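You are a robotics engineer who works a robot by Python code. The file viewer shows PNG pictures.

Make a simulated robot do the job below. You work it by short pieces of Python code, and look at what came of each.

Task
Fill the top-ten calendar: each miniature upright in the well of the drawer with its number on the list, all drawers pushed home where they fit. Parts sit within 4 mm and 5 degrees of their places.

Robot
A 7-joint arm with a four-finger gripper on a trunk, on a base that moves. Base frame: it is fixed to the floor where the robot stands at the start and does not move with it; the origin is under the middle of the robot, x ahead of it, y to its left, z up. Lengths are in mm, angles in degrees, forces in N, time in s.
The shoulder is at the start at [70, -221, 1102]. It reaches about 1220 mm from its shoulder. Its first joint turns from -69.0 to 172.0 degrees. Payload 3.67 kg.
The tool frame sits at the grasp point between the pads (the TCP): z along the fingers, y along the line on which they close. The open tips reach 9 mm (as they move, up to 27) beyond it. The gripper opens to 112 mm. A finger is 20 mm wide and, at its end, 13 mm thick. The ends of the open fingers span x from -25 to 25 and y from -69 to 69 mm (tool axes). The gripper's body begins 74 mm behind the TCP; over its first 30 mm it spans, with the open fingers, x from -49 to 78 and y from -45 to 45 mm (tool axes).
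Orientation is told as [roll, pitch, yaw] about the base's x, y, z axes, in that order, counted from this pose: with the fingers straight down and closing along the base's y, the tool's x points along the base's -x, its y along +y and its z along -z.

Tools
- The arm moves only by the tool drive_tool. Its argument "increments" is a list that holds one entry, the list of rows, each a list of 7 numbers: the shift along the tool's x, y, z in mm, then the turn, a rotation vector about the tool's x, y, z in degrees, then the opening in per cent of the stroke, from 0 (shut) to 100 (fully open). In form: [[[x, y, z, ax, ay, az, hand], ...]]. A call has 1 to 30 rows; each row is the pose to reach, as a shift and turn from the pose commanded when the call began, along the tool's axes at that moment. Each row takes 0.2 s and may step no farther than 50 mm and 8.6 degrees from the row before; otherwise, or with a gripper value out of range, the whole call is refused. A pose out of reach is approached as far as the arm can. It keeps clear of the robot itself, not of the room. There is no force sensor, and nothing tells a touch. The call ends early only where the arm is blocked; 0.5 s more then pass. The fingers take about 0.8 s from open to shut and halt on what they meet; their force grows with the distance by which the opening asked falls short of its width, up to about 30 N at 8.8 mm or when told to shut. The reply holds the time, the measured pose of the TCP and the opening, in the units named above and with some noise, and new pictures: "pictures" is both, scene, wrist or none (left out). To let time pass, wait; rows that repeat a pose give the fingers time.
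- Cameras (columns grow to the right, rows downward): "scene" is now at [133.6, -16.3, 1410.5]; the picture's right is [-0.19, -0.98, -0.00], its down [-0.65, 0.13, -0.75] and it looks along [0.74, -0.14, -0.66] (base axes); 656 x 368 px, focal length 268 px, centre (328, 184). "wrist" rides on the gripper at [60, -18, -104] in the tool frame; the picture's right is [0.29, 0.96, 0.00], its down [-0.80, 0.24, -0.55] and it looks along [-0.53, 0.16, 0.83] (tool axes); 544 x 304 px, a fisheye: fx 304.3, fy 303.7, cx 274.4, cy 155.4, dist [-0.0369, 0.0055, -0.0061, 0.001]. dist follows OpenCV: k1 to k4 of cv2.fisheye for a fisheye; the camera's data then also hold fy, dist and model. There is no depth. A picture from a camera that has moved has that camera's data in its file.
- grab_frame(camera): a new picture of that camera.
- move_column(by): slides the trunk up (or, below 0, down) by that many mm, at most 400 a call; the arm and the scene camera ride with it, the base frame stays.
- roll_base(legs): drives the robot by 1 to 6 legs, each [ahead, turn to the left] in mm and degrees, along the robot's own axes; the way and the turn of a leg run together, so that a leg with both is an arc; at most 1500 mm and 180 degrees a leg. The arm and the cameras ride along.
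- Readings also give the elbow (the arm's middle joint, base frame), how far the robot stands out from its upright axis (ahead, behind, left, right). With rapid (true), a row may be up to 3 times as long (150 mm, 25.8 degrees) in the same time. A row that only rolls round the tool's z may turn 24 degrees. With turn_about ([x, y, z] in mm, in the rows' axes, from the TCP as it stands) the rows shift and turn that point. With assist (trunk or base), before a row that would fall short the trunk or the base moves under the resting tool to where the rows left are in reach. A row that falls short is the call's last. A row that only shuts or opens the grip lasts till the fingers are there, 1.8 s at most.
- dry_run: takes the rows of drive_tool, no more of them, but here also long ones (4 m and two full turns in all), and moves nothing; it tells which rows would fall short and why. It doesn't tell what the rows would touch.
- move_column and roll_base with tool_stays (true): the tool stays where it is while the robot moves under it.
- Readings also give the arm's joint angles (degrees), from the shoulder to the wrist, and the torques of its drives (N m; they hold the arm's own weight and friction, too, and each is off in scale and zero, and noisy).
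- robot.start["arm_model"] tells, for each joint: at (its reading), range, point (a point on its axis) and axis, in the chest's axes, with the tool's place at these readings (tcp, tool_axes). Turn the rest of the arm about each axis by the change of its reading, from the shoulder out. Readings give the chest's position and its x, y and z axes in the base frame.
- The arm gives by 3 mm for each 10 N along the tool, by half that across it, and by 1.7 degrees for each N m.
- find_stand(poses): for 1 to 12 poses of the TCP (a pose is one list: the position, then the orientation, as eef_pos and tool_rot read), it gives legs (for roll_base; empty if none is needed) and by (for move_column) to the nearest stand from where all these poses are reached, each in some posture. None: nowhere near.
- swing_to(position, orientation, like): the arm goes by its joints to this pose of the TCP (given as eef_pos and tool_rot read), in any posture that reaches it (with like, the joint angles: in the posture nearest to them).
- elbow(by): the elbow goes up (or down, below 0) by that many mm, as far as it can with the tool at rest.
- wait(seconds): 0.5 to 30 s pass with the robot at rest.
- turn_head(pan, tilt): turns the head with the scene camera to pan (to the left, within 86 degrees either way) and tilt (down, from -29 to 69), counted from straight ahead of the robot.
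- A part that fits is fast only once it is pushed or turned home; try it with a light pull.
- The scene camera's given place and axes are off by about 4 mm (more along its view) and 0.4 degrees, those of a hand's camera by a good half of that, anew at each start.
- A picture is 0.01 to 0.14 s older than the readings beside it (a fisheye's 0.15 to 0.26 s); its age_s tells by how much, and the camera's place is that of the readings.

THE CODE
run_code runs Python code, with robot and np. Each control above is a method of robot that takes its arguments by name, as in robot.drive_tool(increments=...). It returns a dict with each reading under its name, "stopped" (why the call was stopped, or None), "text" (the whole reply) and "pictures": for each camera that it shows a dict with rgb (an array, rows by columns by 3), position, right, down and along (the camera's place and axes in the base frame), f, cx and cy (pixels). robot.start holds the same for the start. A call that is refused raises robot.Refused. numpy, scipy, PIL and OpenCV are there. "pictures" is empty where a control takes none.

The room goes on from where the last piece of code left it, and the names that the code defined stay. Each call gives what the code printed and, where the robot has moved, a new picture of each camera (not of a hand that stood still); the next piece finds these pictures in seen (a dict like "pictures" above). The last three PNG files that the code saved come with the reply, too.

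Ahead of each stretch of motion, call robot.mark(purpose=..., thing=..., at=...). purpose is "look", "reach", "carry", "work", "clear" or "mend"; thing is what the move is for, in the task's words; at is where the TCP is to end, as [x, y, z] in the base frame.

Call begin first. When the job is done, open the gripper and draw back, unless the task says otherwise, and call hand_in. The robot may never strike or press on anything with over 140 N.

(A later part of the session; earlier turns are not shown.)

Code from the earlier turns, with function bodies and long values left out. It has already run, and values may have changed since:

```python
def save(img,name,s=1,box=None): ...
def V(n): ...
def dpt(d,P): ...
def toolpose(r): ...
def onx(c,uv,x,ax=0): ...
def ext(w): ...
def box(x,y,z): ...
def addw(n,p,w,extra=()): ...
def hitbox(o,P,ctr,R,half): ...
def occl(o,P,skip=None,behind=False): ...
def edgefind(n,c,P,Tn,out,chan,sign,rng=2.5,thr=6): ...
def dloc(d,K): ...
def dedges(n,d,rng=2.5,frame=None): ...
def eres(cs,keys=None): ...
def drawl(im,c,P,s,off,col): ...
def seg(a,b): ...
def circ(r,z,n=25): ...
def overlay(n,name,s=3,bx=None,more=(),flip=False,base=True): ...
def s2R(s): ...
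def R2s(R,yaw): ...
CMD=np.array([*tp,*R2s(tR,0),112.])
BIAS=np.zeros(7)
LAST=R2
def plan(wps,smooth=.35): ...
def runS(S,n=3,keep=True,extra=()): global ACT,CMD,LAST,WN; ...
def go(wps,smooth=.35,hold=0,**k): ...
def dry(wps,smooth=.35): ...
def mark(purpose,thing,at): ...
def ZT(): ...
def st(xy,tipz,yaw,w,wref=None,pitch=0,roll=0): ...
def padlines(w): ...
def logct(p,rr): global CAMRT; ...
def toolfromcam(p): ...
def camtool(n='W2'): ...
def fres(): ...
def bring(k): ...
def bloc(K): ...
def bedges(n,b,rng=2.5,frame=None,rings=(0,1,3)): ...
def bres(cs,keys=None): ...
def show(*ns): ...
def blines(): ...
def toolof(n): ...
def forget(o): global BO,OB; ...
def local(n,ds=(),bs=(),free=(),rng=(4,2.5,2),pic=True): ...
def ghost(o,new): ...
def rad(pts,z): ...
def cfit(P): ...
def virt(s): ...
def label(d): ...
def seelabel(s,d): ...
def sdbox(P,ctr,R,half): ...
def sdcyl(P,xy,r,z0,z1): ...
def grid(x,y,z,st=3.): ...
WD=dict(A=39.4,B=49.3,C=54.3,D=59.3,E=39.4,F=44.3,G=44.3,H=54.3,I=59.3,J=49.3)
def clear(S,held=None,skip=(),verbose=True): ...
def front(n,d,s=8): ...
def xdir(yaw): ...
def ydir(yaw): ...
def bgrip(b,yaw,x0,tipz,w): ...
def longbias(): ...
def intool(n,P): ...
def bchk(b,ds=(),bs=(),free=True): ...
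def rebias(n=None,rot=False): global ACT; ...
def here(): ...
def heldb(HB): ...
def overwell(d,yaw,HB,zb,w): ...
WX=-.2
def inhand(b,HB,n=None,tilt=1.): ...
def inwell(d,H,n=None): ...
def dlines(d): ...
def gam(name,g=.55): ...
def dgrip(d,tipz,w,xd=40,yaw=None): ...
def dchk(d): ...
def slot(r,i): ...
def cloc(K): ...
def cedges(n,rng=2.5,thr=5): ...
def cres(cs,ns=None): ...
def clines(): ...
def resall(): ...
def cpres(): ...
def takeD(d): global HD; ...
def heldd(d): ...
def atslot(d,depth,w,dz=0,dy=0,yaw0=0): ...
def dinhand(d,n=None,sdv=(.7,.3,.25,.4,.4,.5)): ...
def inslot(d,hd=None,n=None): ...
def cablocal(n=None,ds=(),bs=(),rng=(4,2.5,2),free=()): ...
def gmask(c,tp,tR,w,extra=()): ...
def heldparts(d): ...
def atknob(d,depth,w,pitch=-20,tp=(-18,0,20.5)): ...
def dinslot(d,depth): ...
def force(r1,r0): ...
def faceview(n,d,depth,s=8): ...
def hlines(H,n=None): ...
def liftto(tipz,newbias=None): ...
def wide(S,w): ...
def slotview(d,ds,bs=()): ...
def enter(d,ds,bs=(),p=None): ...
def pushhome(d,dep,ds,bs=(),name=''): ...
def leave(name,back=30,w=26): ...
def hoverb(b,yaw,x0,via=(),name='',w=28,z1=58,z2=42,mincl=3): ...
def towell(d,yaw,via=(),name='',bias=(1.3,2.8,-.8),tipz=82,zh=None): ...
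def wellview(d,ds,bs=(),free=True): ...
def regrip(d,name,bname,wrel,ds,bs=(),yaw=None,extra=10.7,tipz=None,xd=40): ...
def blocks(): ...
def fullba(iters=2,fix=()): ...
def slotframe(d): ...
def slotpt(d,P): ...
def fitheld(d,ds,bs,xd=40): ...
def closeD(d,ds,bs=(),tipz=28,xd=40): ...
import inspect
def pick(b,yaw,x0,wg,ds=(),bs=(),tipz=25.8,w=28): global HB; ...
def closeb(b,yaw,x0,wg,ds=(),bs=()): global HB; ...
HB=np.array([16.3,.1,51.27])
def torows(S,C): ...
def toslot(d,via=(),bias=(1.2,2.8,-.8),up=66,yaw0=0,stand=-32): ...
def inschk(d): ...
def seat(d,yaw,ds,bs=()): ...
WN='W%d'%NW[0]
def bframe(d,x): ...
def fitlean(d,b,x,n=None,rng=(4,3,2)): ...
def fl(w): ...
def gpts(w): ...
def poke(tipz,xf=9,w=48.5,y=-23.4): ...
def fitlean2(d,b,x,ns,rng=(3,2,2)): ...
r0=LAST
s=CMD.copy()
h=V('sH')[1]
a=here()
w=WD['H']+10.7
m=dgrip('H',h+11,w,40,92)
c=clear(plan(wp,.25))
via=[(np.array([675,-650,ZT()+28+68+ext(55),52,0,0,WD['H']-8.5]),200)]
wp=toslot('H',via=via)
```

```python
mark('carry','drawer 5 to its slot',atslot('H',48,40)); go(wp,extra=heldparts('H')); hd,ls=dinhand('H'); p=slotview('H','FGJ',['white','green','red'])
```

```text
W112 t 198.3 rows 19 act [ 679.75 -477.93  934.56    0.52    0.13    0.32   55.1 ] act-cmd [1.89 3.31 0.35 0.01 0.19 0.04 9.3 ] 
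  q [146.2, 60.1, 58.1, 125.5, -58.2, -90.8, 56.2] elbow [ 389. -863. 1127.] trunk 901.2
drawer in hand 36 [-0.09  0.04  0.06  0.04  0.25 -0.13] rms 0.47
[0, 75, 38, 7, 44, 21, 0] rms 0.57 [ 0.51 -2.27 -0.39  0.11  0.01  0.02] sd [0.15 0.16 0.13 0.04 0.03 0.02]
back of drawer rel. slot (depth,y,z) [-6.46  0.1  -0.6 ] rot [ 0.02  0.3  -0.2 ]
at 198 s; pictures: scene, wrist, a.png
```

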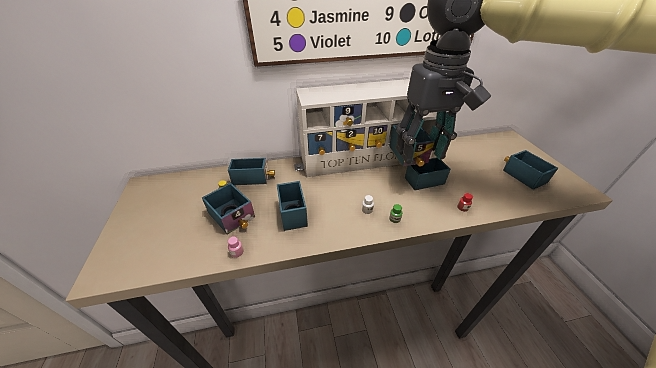

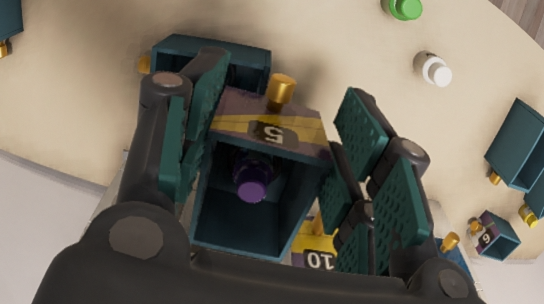

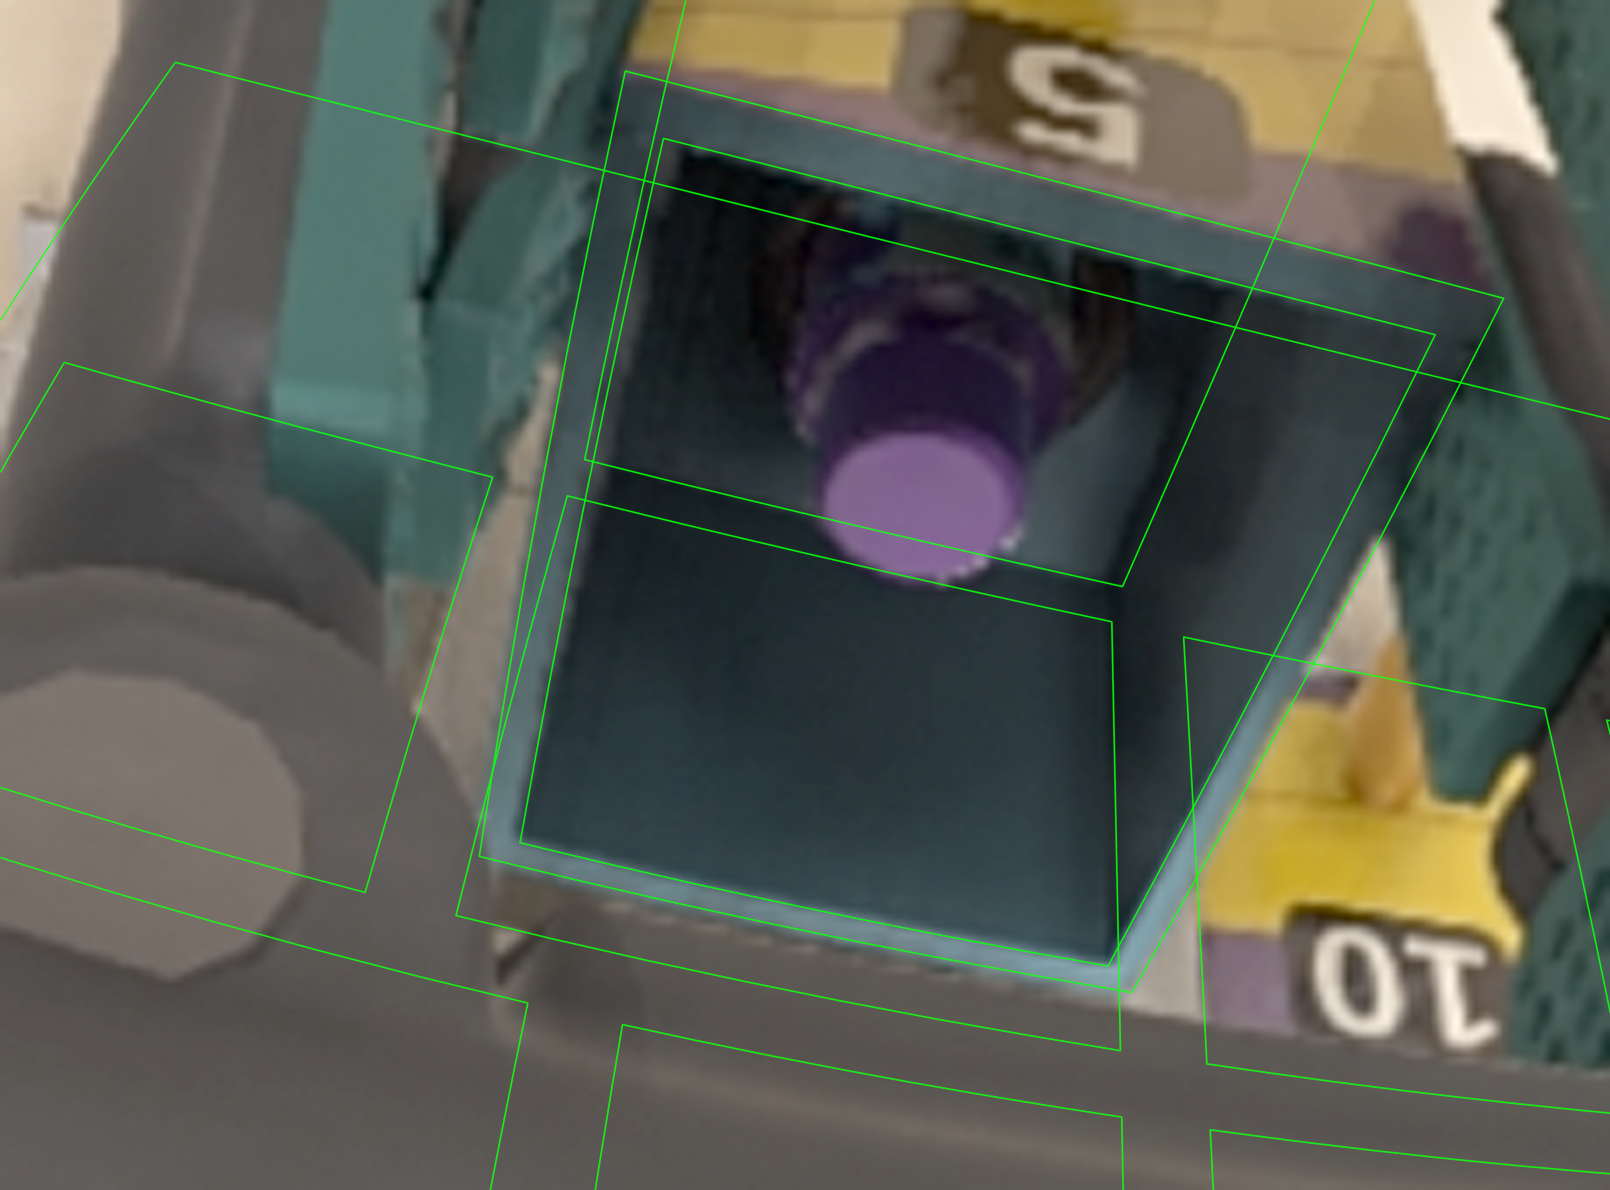

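```python
src=inspect.getsource(enter).replace('p[0]>-5.5','p[0]>-8'); 
def enter(d,ds,bs=(),p=None):
    wg=CMD[6]; p=inslot(d); r0=LAST
    for it in range(5):
        if abs(p[1])<.65 and -.8<p[2]<.7 and p[0]>-8: break
        if it==4: raise RuntimeError('not aligned')
        rebias(rot=True); t=atslot(d,max(-2.2,min(p[0]+1,-1.5)),wg,dz=-.2); h=here(); t[1:3]=h[1:3]+.85*(t[1:3]-h[1:3])
        go([(t,12)],smooth=.2,extra=heldparts(d)); p=slotview(d,ds,bs)
    rebias(rot=True); r0=LAST
    go([(atslot(d,8,wg,dz=-.1),20)],smooth=.2,extra=heldparts(d)); p=slotview(d,ds,bs); F=force(LAST,r0); print('force',F)
    if p[0]<5.5 or F[0]>4: raise RuntimeError('blocked')
    rebias(rot=True); lim=37+(-HD[0][0]-25)-3.5
    go([(atslot(d,lim,wg,dz=-.5),45)],smooth=.25,extra=heldparts(d)); cablocal(ds=ds,bs=bs); p=inslot(d); print('force',force(LAST,r0))
    return p
inschk('H'); p=enter('H','FGJ',['white','green'])
```

```text
clearance {'cab': (1.2, 0), 'knobA': (10.2, 0)}
Traceback (most recent call last):
  File "code114", line 15, in <module>
    inschk('H'); p=enter('H','FGJ',['white','green'])
    ~~~~~~^^^^^
  File "code89", line 3, in inschk
    c=clear(atslot(d,lim,WD[d]+8)-BIAS); assert min(v[0] for v in c.values())>1.2
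                                                ^^^^^^^^^^^^^^^^^^^^^^^^^^^^^^^^^
AssertionError
at 198 s; pictures: none, as the robot has not moved
```

```python
def inschk(d):
    lim=37+(-HD[0][0]-25)-3.5
    c=clear(atslot(d,lim,WD[d]+8)-BIAS); assert c.pop('cab')[0]>.7 and min([v[0] for v in c.values()]+[9])>2.5
inschk('H'); p=enter('H','FGJ',['white','green'])
```

```text
clearance {'cab': (1.2, 0), 'knobA': (10.2, 0)}
back of drawer rel. slot (depth,y,z) [-6.46  0.1  -0.6 ] rot [ 0.02  0.3  -0.2 ]
bias [-0.48  3.14 -0.69 -0.    0.3   0.02]
W113 t 199.5 rows 5 act [ 691.52 -478.21  933.66    0.49    0.07    0.39   55.1 ] act-cmd [-0.52  3.3  -0.65 -0.22  0.12  0.11  9.3 ] 
  q [145.6, 59.2, 57.8, 124.0, -58.6, -90.4, 55.3] elbow [ 397. -859. 1131.] trunk 901.2
[7, 55, 69, 5, 45, 0] rms 0.63 [ 0.06 -0.58  0.07  0.04  0.05 -0.08] sd [0.15 0.15 0.13 0.04 0.03 0.02]
back of drawer rel. slot (depth,y,z) [ 7.26  0.08 -0.7 ] rot [ 0.09  0.16 -0.12]
force [-0.1  0.   2. ]
bias [-1.07  3.29 -1.08 -0.12  0.16  0.09]
W114 t 201.0 rows 6 act [ 735.06 -477.78  933.55    0.98   -0.06    0.26   55.1 ] act-cmd [ 2.    3.65 -0.74  0.16 -0.   -0.02  9.3 ] 
  q [142.8, 56.4, 57.9, 119.0, -59.9, -89.5, 52.2] elbow [ 420. -844. 1140.] trunk 901.6
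[46, 17, 48, 0, 20, 0] rms 0.68 [-0.4  -1.36 -0.61  0.05  0.02 -0.01] sd [0.13 0.12 0.11 0.04 0.03 0.02]
back of drawer rel. slot (depth,y,z) [50.07 -0.08 -0.54] rot [-0.02  0.05  0.3 ]
force [-0.1 -0.1  5.2]
at 201 s; pictures: scene, wrist, a.png
```

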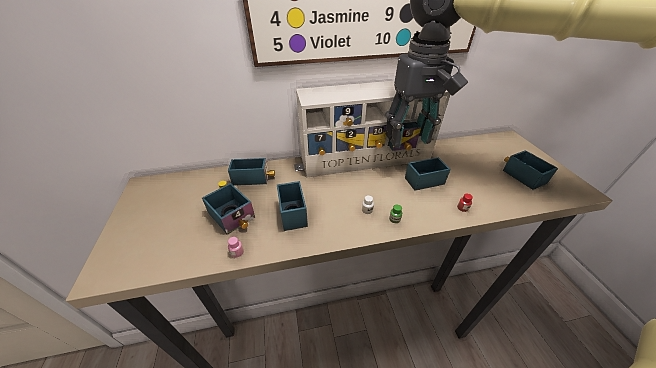

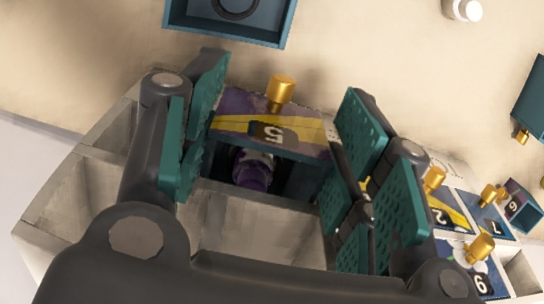

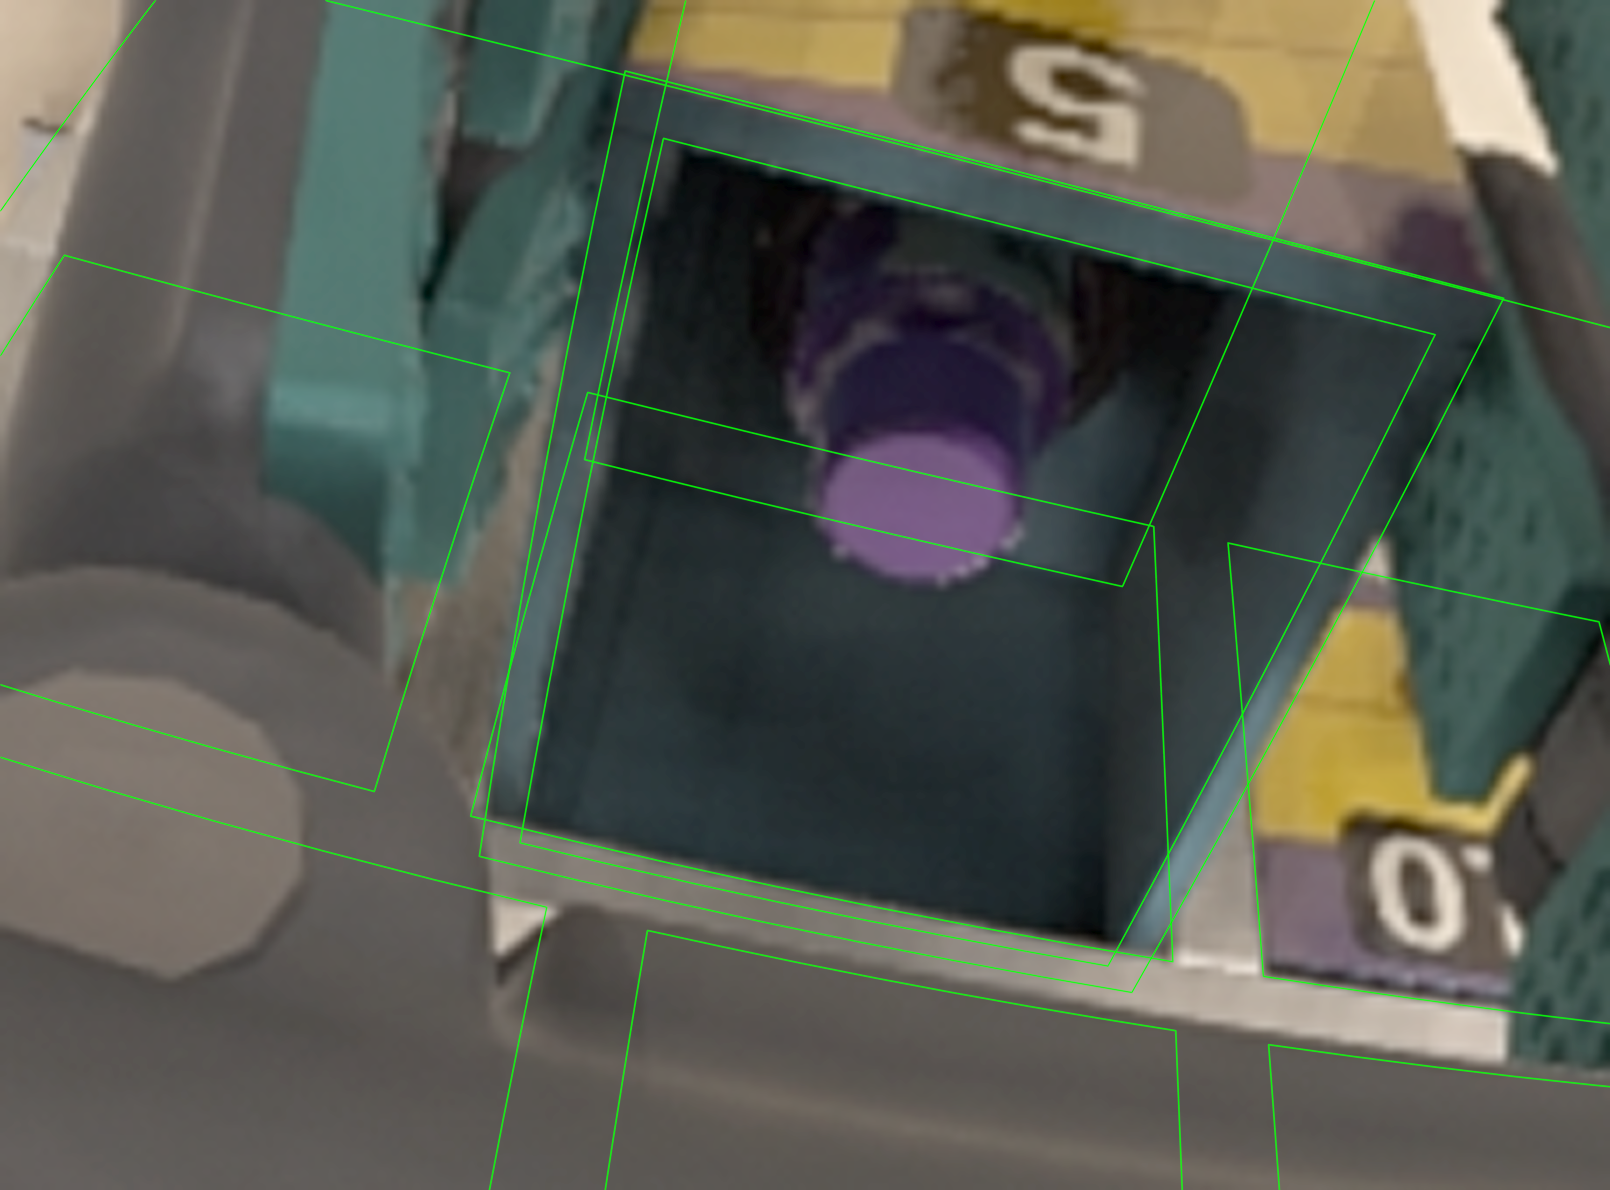

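```python
pushhome('H',p[0]+.2,'FG',bs=['white'],name='5')
```

```text
bias [ 0.62  2.84 -1.06  0.18  0.05 -0.02]
W115 t 201.7 rows 1 act [ 734.68 -479.33  935.6     1.1    -0.28    0.32   62.2 ] act-cmd [ 1.62  2.1   1.31  0.19 -0.23  0.04 -0.1 ] 
  q [142.8, 56.5, 57.9, 119.0, -59.9, -89.5, 52.1] elbow [ 420. -848. 1139.] trunk 901.6
clearance {'cab': (5.1, 0), 'knobA': (5.6, 1), 'G': (11.5, 4)}
clearance {'G': (12.1, 0), 'cab': (2.9, 0)}
W116 t 203.6 rows 6 act [ 701.37 -477.35  907.38    0.09  -19.93    0.33   25.  ] act-cmd [ 1.61  3.37 -0.64 -0.13  0.07  0.33  0.  ] 
  q [146.8, 64.8, 57.5, 134.3, -77.9, -80.2, 62.8] elbow [ 368. -885. 1103.] trunk 901.4
[18, 7, 58, 44] rms 0.62 [ 0.02 -1.6  -0.43  0.02  0.1  -0.01] sd [0.13 0.12 0.1  0.04 0.04 0.03]
knob in tool [-18.58  -0.34  19.96]
knob colour [140.65  98.44  34.02]
bias [ 0.28  3.12 -1.71 -0.07  0.11  0.38]
W117 t 206.1 rows 8 act [ 727.63 -477.06  907.54   -0.06  -19.48   -0.07   12.9 ] act-cmd [-3.36  3.42 -0.48 -0.28  0.52 -0.07 10.9 ] 
  q [145.4, 62.3, 56.5, 130.9, -78.3, -78.8, 61.4] elbow [ 384. -876. 1109.] trunk 901.3
[42, 0, 40, 9] rms 0.79 [-0.78 -1.39  0.4   0.    0.05 -0.08] sd [0.13 0.13 0.13 0.04 0.04 0.03]
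press [11.4  3.5  3.3]
W118 t 206.9 rows 2 act [ 727.76 -478.43  905.89    0.15  -19.88   -0.04   12.9 ] act-cmd [ 1.78  2.08 -2.13 -0.07  0.12 -0.04 10.9 ] 
  q [144.7, 62.9, 57.6, 131.2, -78.7, -79.3, 61.5] elbow [ 382. -876. 1108.] trunk 900.9
[43, 0, 38, 11] rms 0.61 [ 1.04  0.3   0.18 -0.03  0.09  0.06] sd [0.13 0.12 0.12 0.04 0.04 0.03]
pull [-0.6  1.6  3. ]
at 207 s; pictures: scene, wrist, b.png, a.png
```

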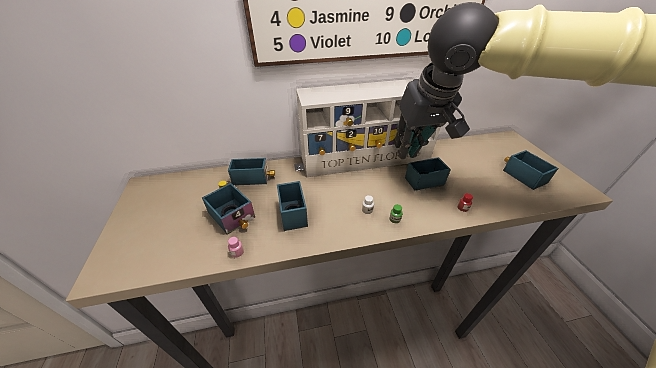

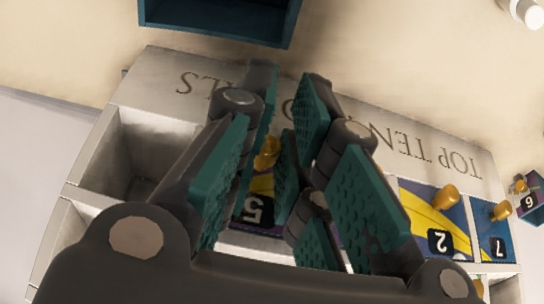

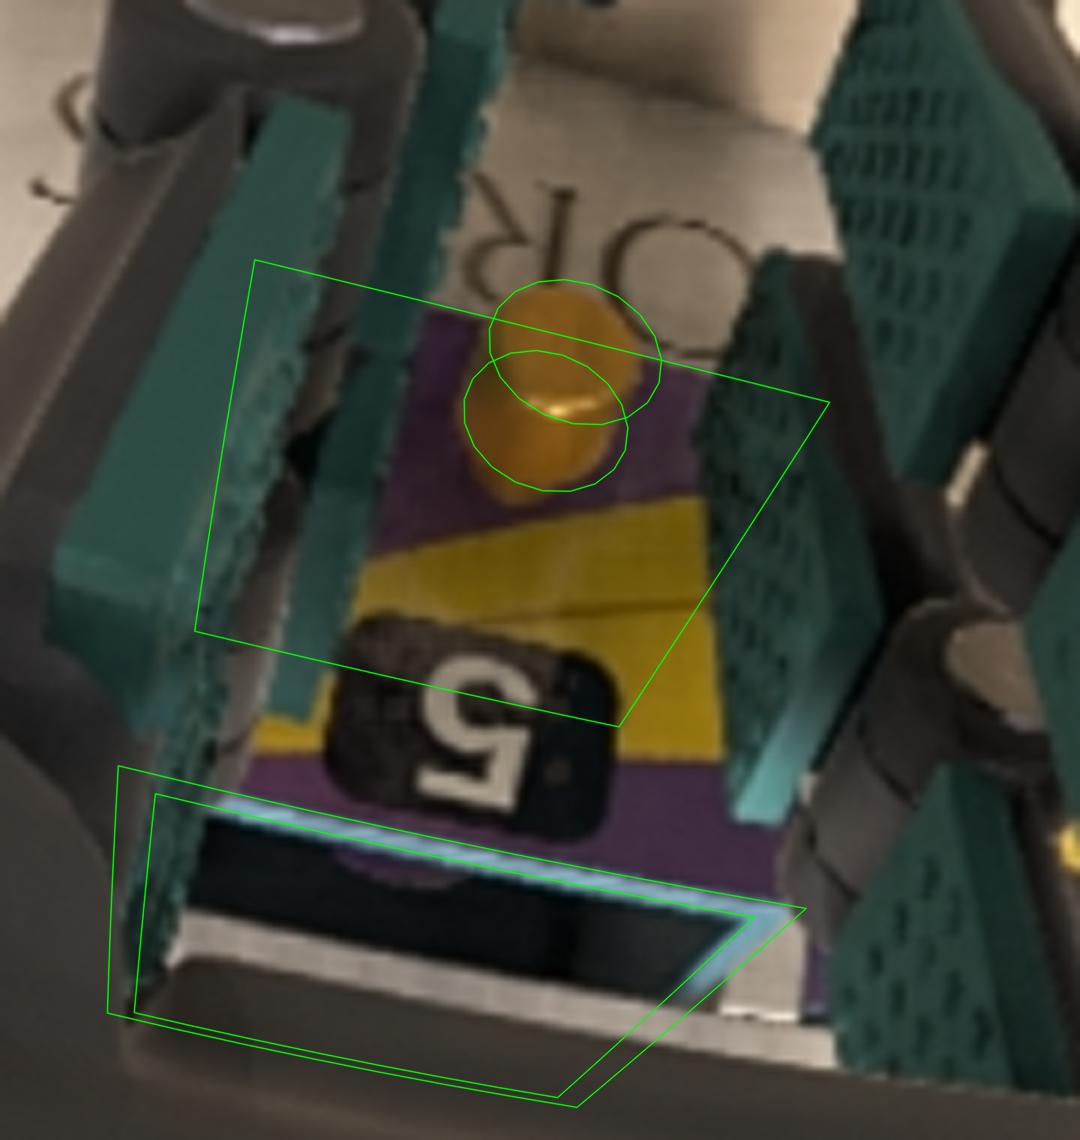

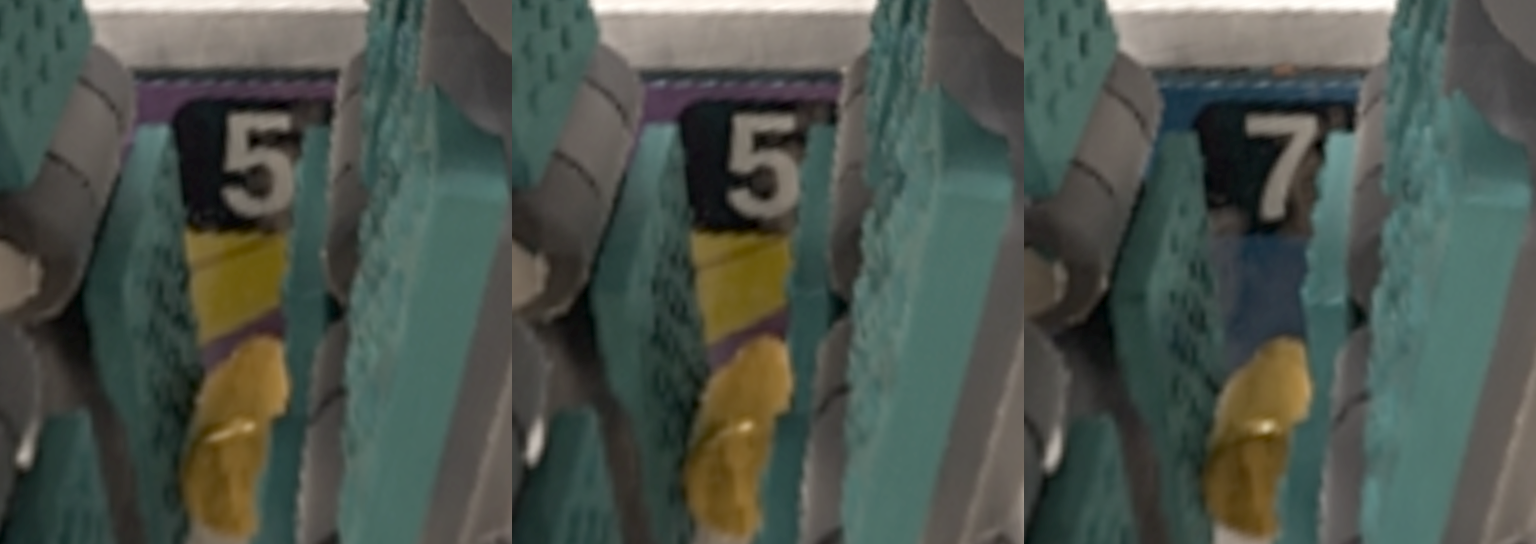

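```python
print('F regrip',clear(dgrip('F',28,WD['F']+10.7,40,182)-BIAS,verbose=False),'F seat',clear(overwell('F',91.8,np.array([19.5,0,51.3]),3.3,25)-BIAS,verbose=False))
b=leave('5')
hoverb('green',0,20.5,via=[(b,100)],name='Linden miniature (green), no. 8')
bchk('green',ds='FG',bs=['white','red']); overlay(WN,'b.png',3)
```

```text
F regrip {'F': (5.1, 0), 'cab': (19.0, 0)} F seat {'F': (2.3, 0)}
bias [ 1.79  3.38 -2.08 -0.07  0.12  0.07]
W119 t 207.5 rows 1 act [ 727.51 -476.42  906.64    0.23  -19.71    0.04   26.1 ] act-cmd [ 1.53  4.1  -1.39  0.01  0.29  0.04  0.1 ] 
  q [144.8, 62.8, 57.6, 131.1, -78.6, -79.3, 61.5] elbow [ 382. -875. 1108.] trunk 901.0
clearance {'G': (11.8, 0), 'cab': (5.7, 0), 'knobA': (20.3, 0), 'knobH': (5.2, 0), 'green': (11.3, 7), 'white': (13.4, 7)}
clearance {'green': (5.5, 0), 'white': (7.8, 0)}
8 rows
every row is in reach
W120 t 209.4 rows 8 act [ 621.3  -411.27  889.7     0.12   -0.05    0.14   27.1 ] act-cmd [ 0.5   2.93 -0.31  0.22 -0.05  0.14 -0.9 ] 
  q [144.7, 56.3, 59.6, 135.4, -58.1, -83.1, 67.9] elbow [ 413. -845. 1147.] trunk 901.1
[[99, 75, 35, 0, 35]] rms 0.44 {'pW120': array([ 0.3 ,  2.1 , -0.62, -0.03, -0.08,  0.01]), 'bgreen': array([ 601.55, -410.86])}
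green moved [ 0.06 -0.04] cap top in tool [21.18 -0.19 38.58] tips z 45.4848373346681
at 209 s; pictures: scene, wrist, b.png
```

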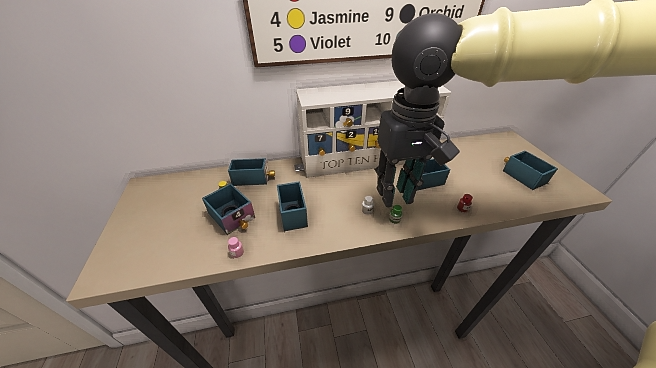

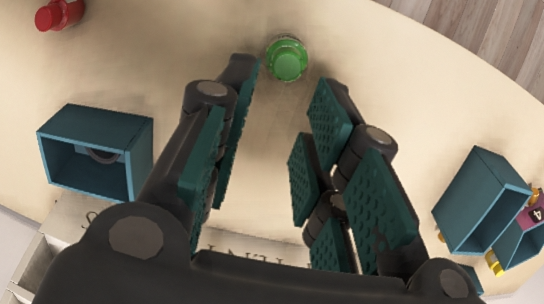

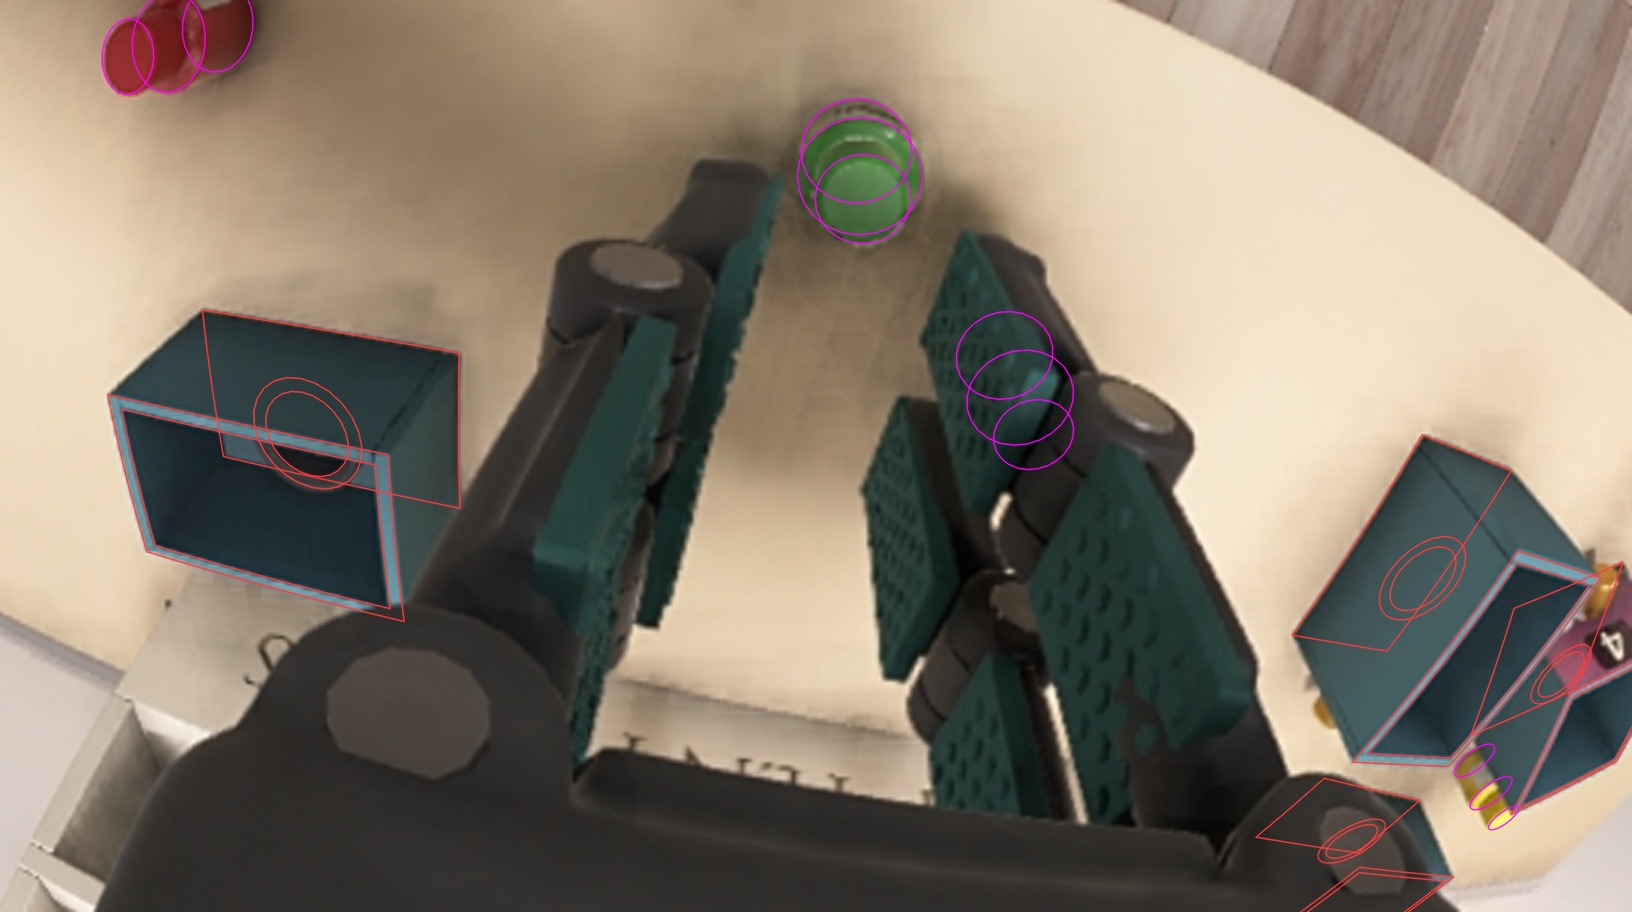

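```python
pick('green',0,20.5,7,ds='FG',bs=['red'])
```

```text
bias [ 1.87  3.49  1.4   0.17 -0.1   0.09]
W121 t 210.7 rows 4 act [ 621.16 -410.63  869.21    0.12   -0.17    0.1    27.1 ] act-cmd [ 0.98  3.72 -1.12  0.22 -0.17  0.1  -0.9 ] 
  q [143.7, 56.3, 58.2, 136.6, -60.1, -81.3, 68.5] elbow [ 417. -846. 1145.] trunk 901.1
[[89, 73, 37, 43]] rms 0.46 {'pW121': array([-0.31,  0.6 ,  0.15,  0.05,  0.01,  0.11]), 'bgreen': array([ 601.53, -410.86])}
green moved [-0.01  0.  ] cap top in tool [20.21 -0.15 16.53] tips z 23.4320648932146
bias [ 1.54  3.61 -0.96  0.13 -0.1   0.16]
W122 t 211.4 rows 2 act [ 621.29 -410.91  868.72    0.11   -0.17    0.13   15.6 ] act-cmd [ 1.11  3.44 -1.61  0.21 -0.17  0.13  8.6 ] 
  q [143.7, 56.4, 58.1, 136.6, -60.1, -81.2, 68.5] elbow [ 417. -846. 1145.] trunk 901.1
[[90, 74, 42]] rms 0.58 {'pW122': array([-0.14,  0.78,  0.15,  0.04,  0.03,  0.09])}
in hand 20 grip xy, tilt [20.47  0.07  0.11  0.08] bottom [20.51  0.01 49.62] rms 0.49
HB [20.51  0.16 49.62]
at 211 s; pictures: scene, wrist, b.png, a.png
```

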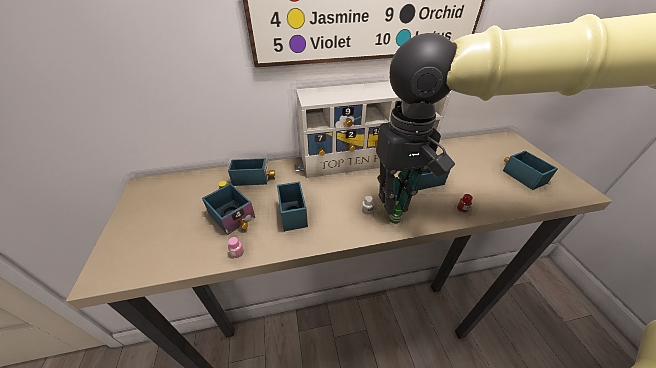

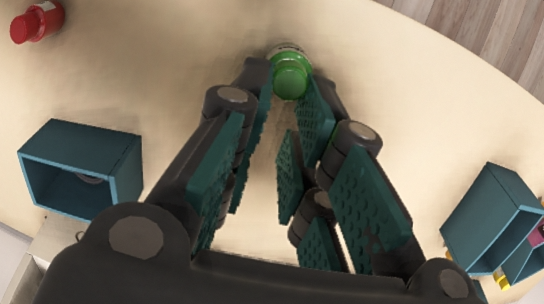

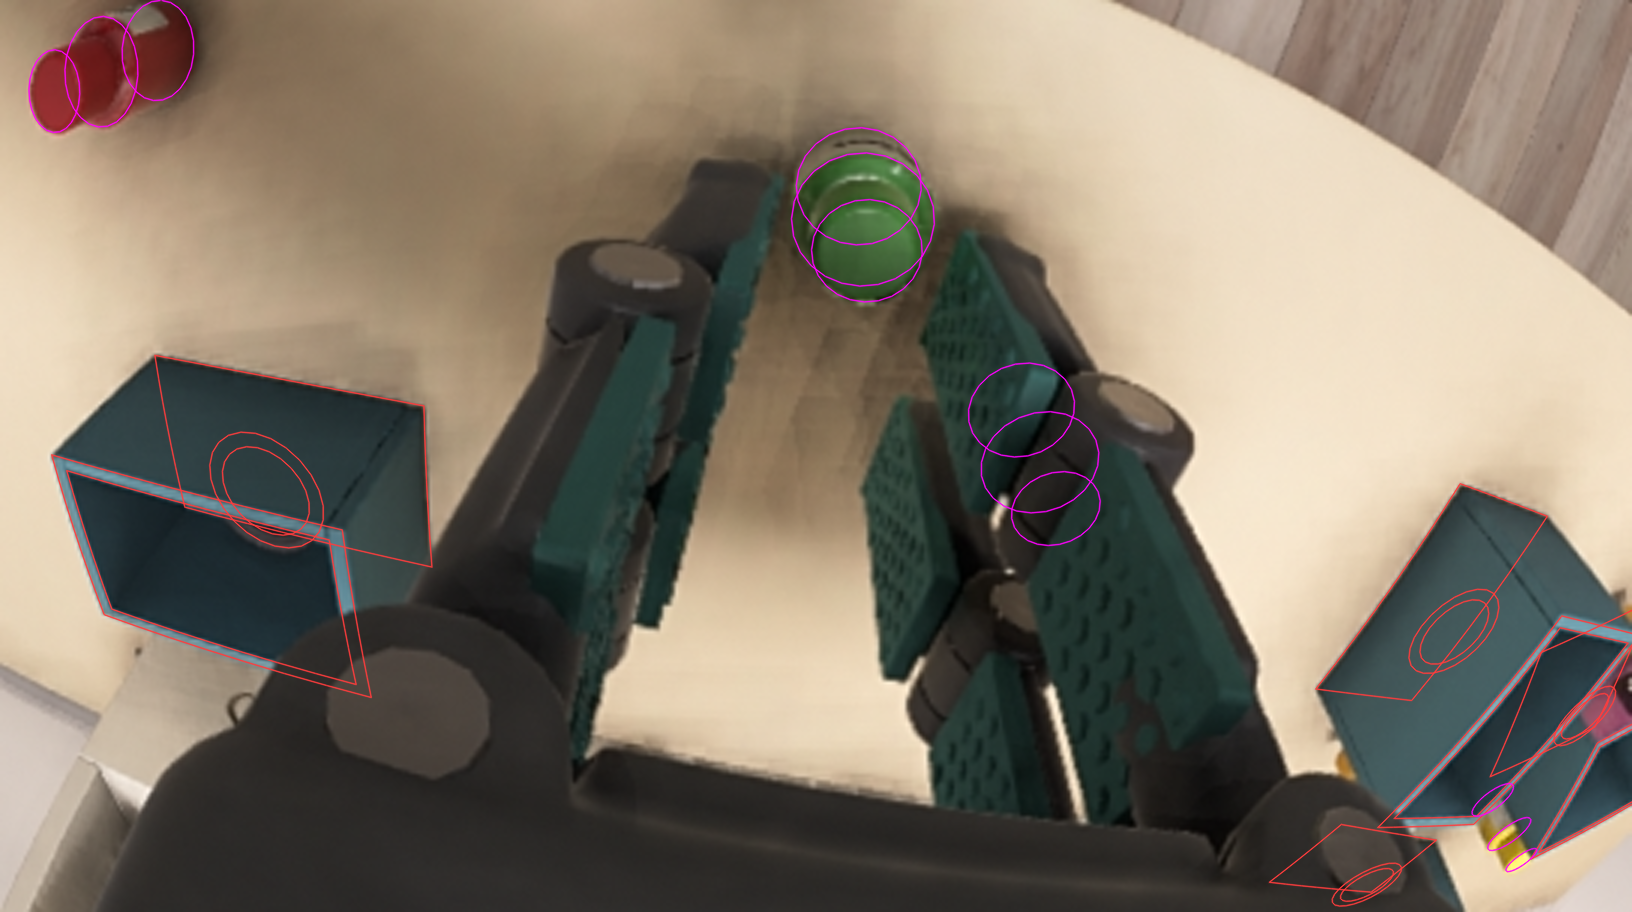

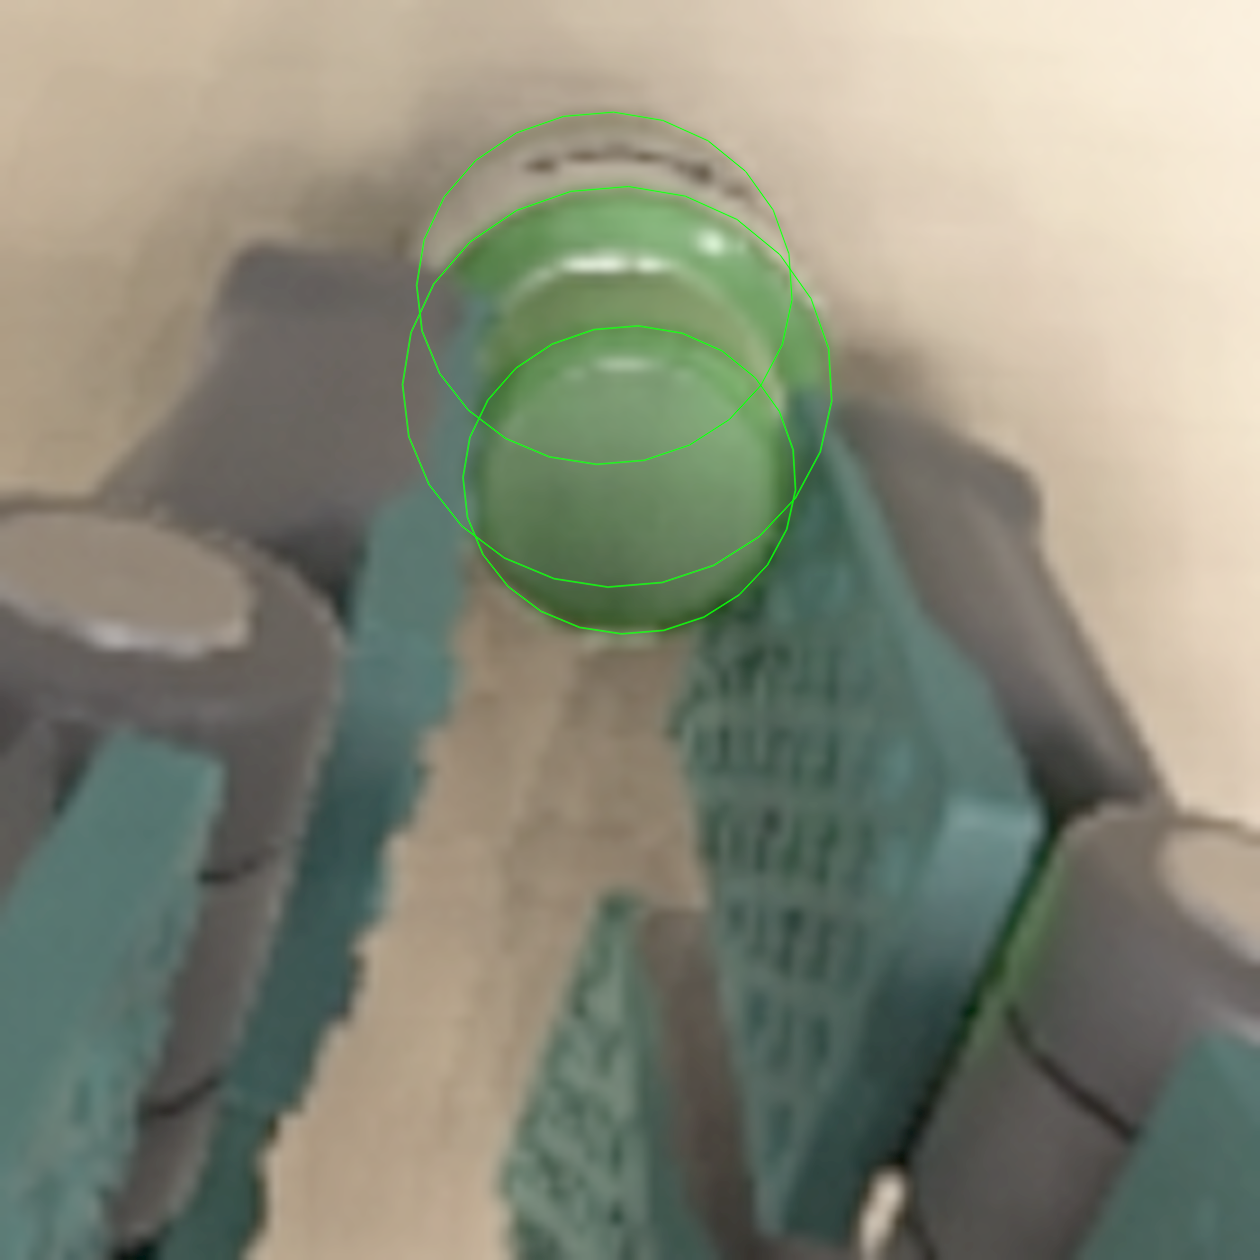

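```python
HB[0]=20.35
def zhov(d): return V('s'+d)[1]+3.2-(HB[2]-ext(15))
towell('F',91.8,name='Linden miniature (green) to the well of drawer 8',bias=(.3,3.0,-.6),tipz=84,zh=zhov('F'))
wellview('F','DE',['pink','yellow']); overlay(WN,'b.png',3)
```

```text
bias [ 1.77  3.55 -1.33  0.15 -0.11  0.19]
clearance {'white': (16.1, 0), 'table': (9.4, 0), 'F': (4.4, 17)}
clearance {'F': (3.1, 0)}
18 rows
every row is in reach
W123 t 215.5 rows 18 act [ 654.3  -201.5   900.63   91.82   -0.28    0.08   15.6 ] act-cmd [ 1.41  3.04  0.59  0.12 -0.28  0.08  8.6 ] 
  q [126.6, 32.0, 80.1, 124.6, -58.5, -81.4, -5.6] elbow [ 593. -680. 1172.] trunk 902.9
[[69, 11, 102, 0, 0]] rms 0.57 {'pW123': array([ 0.11, -0.79, -0.03,  0.01,  0.04, -0.03]), 'dF': array([ 653.85, -221.89,    1.78])}
bottle bottom rel. well [ 1.11 -0.45 30.96] yaw [90.09 -0.27  0.09]
at 215 s; pictures: scene, wrist, a.png, b.png
```

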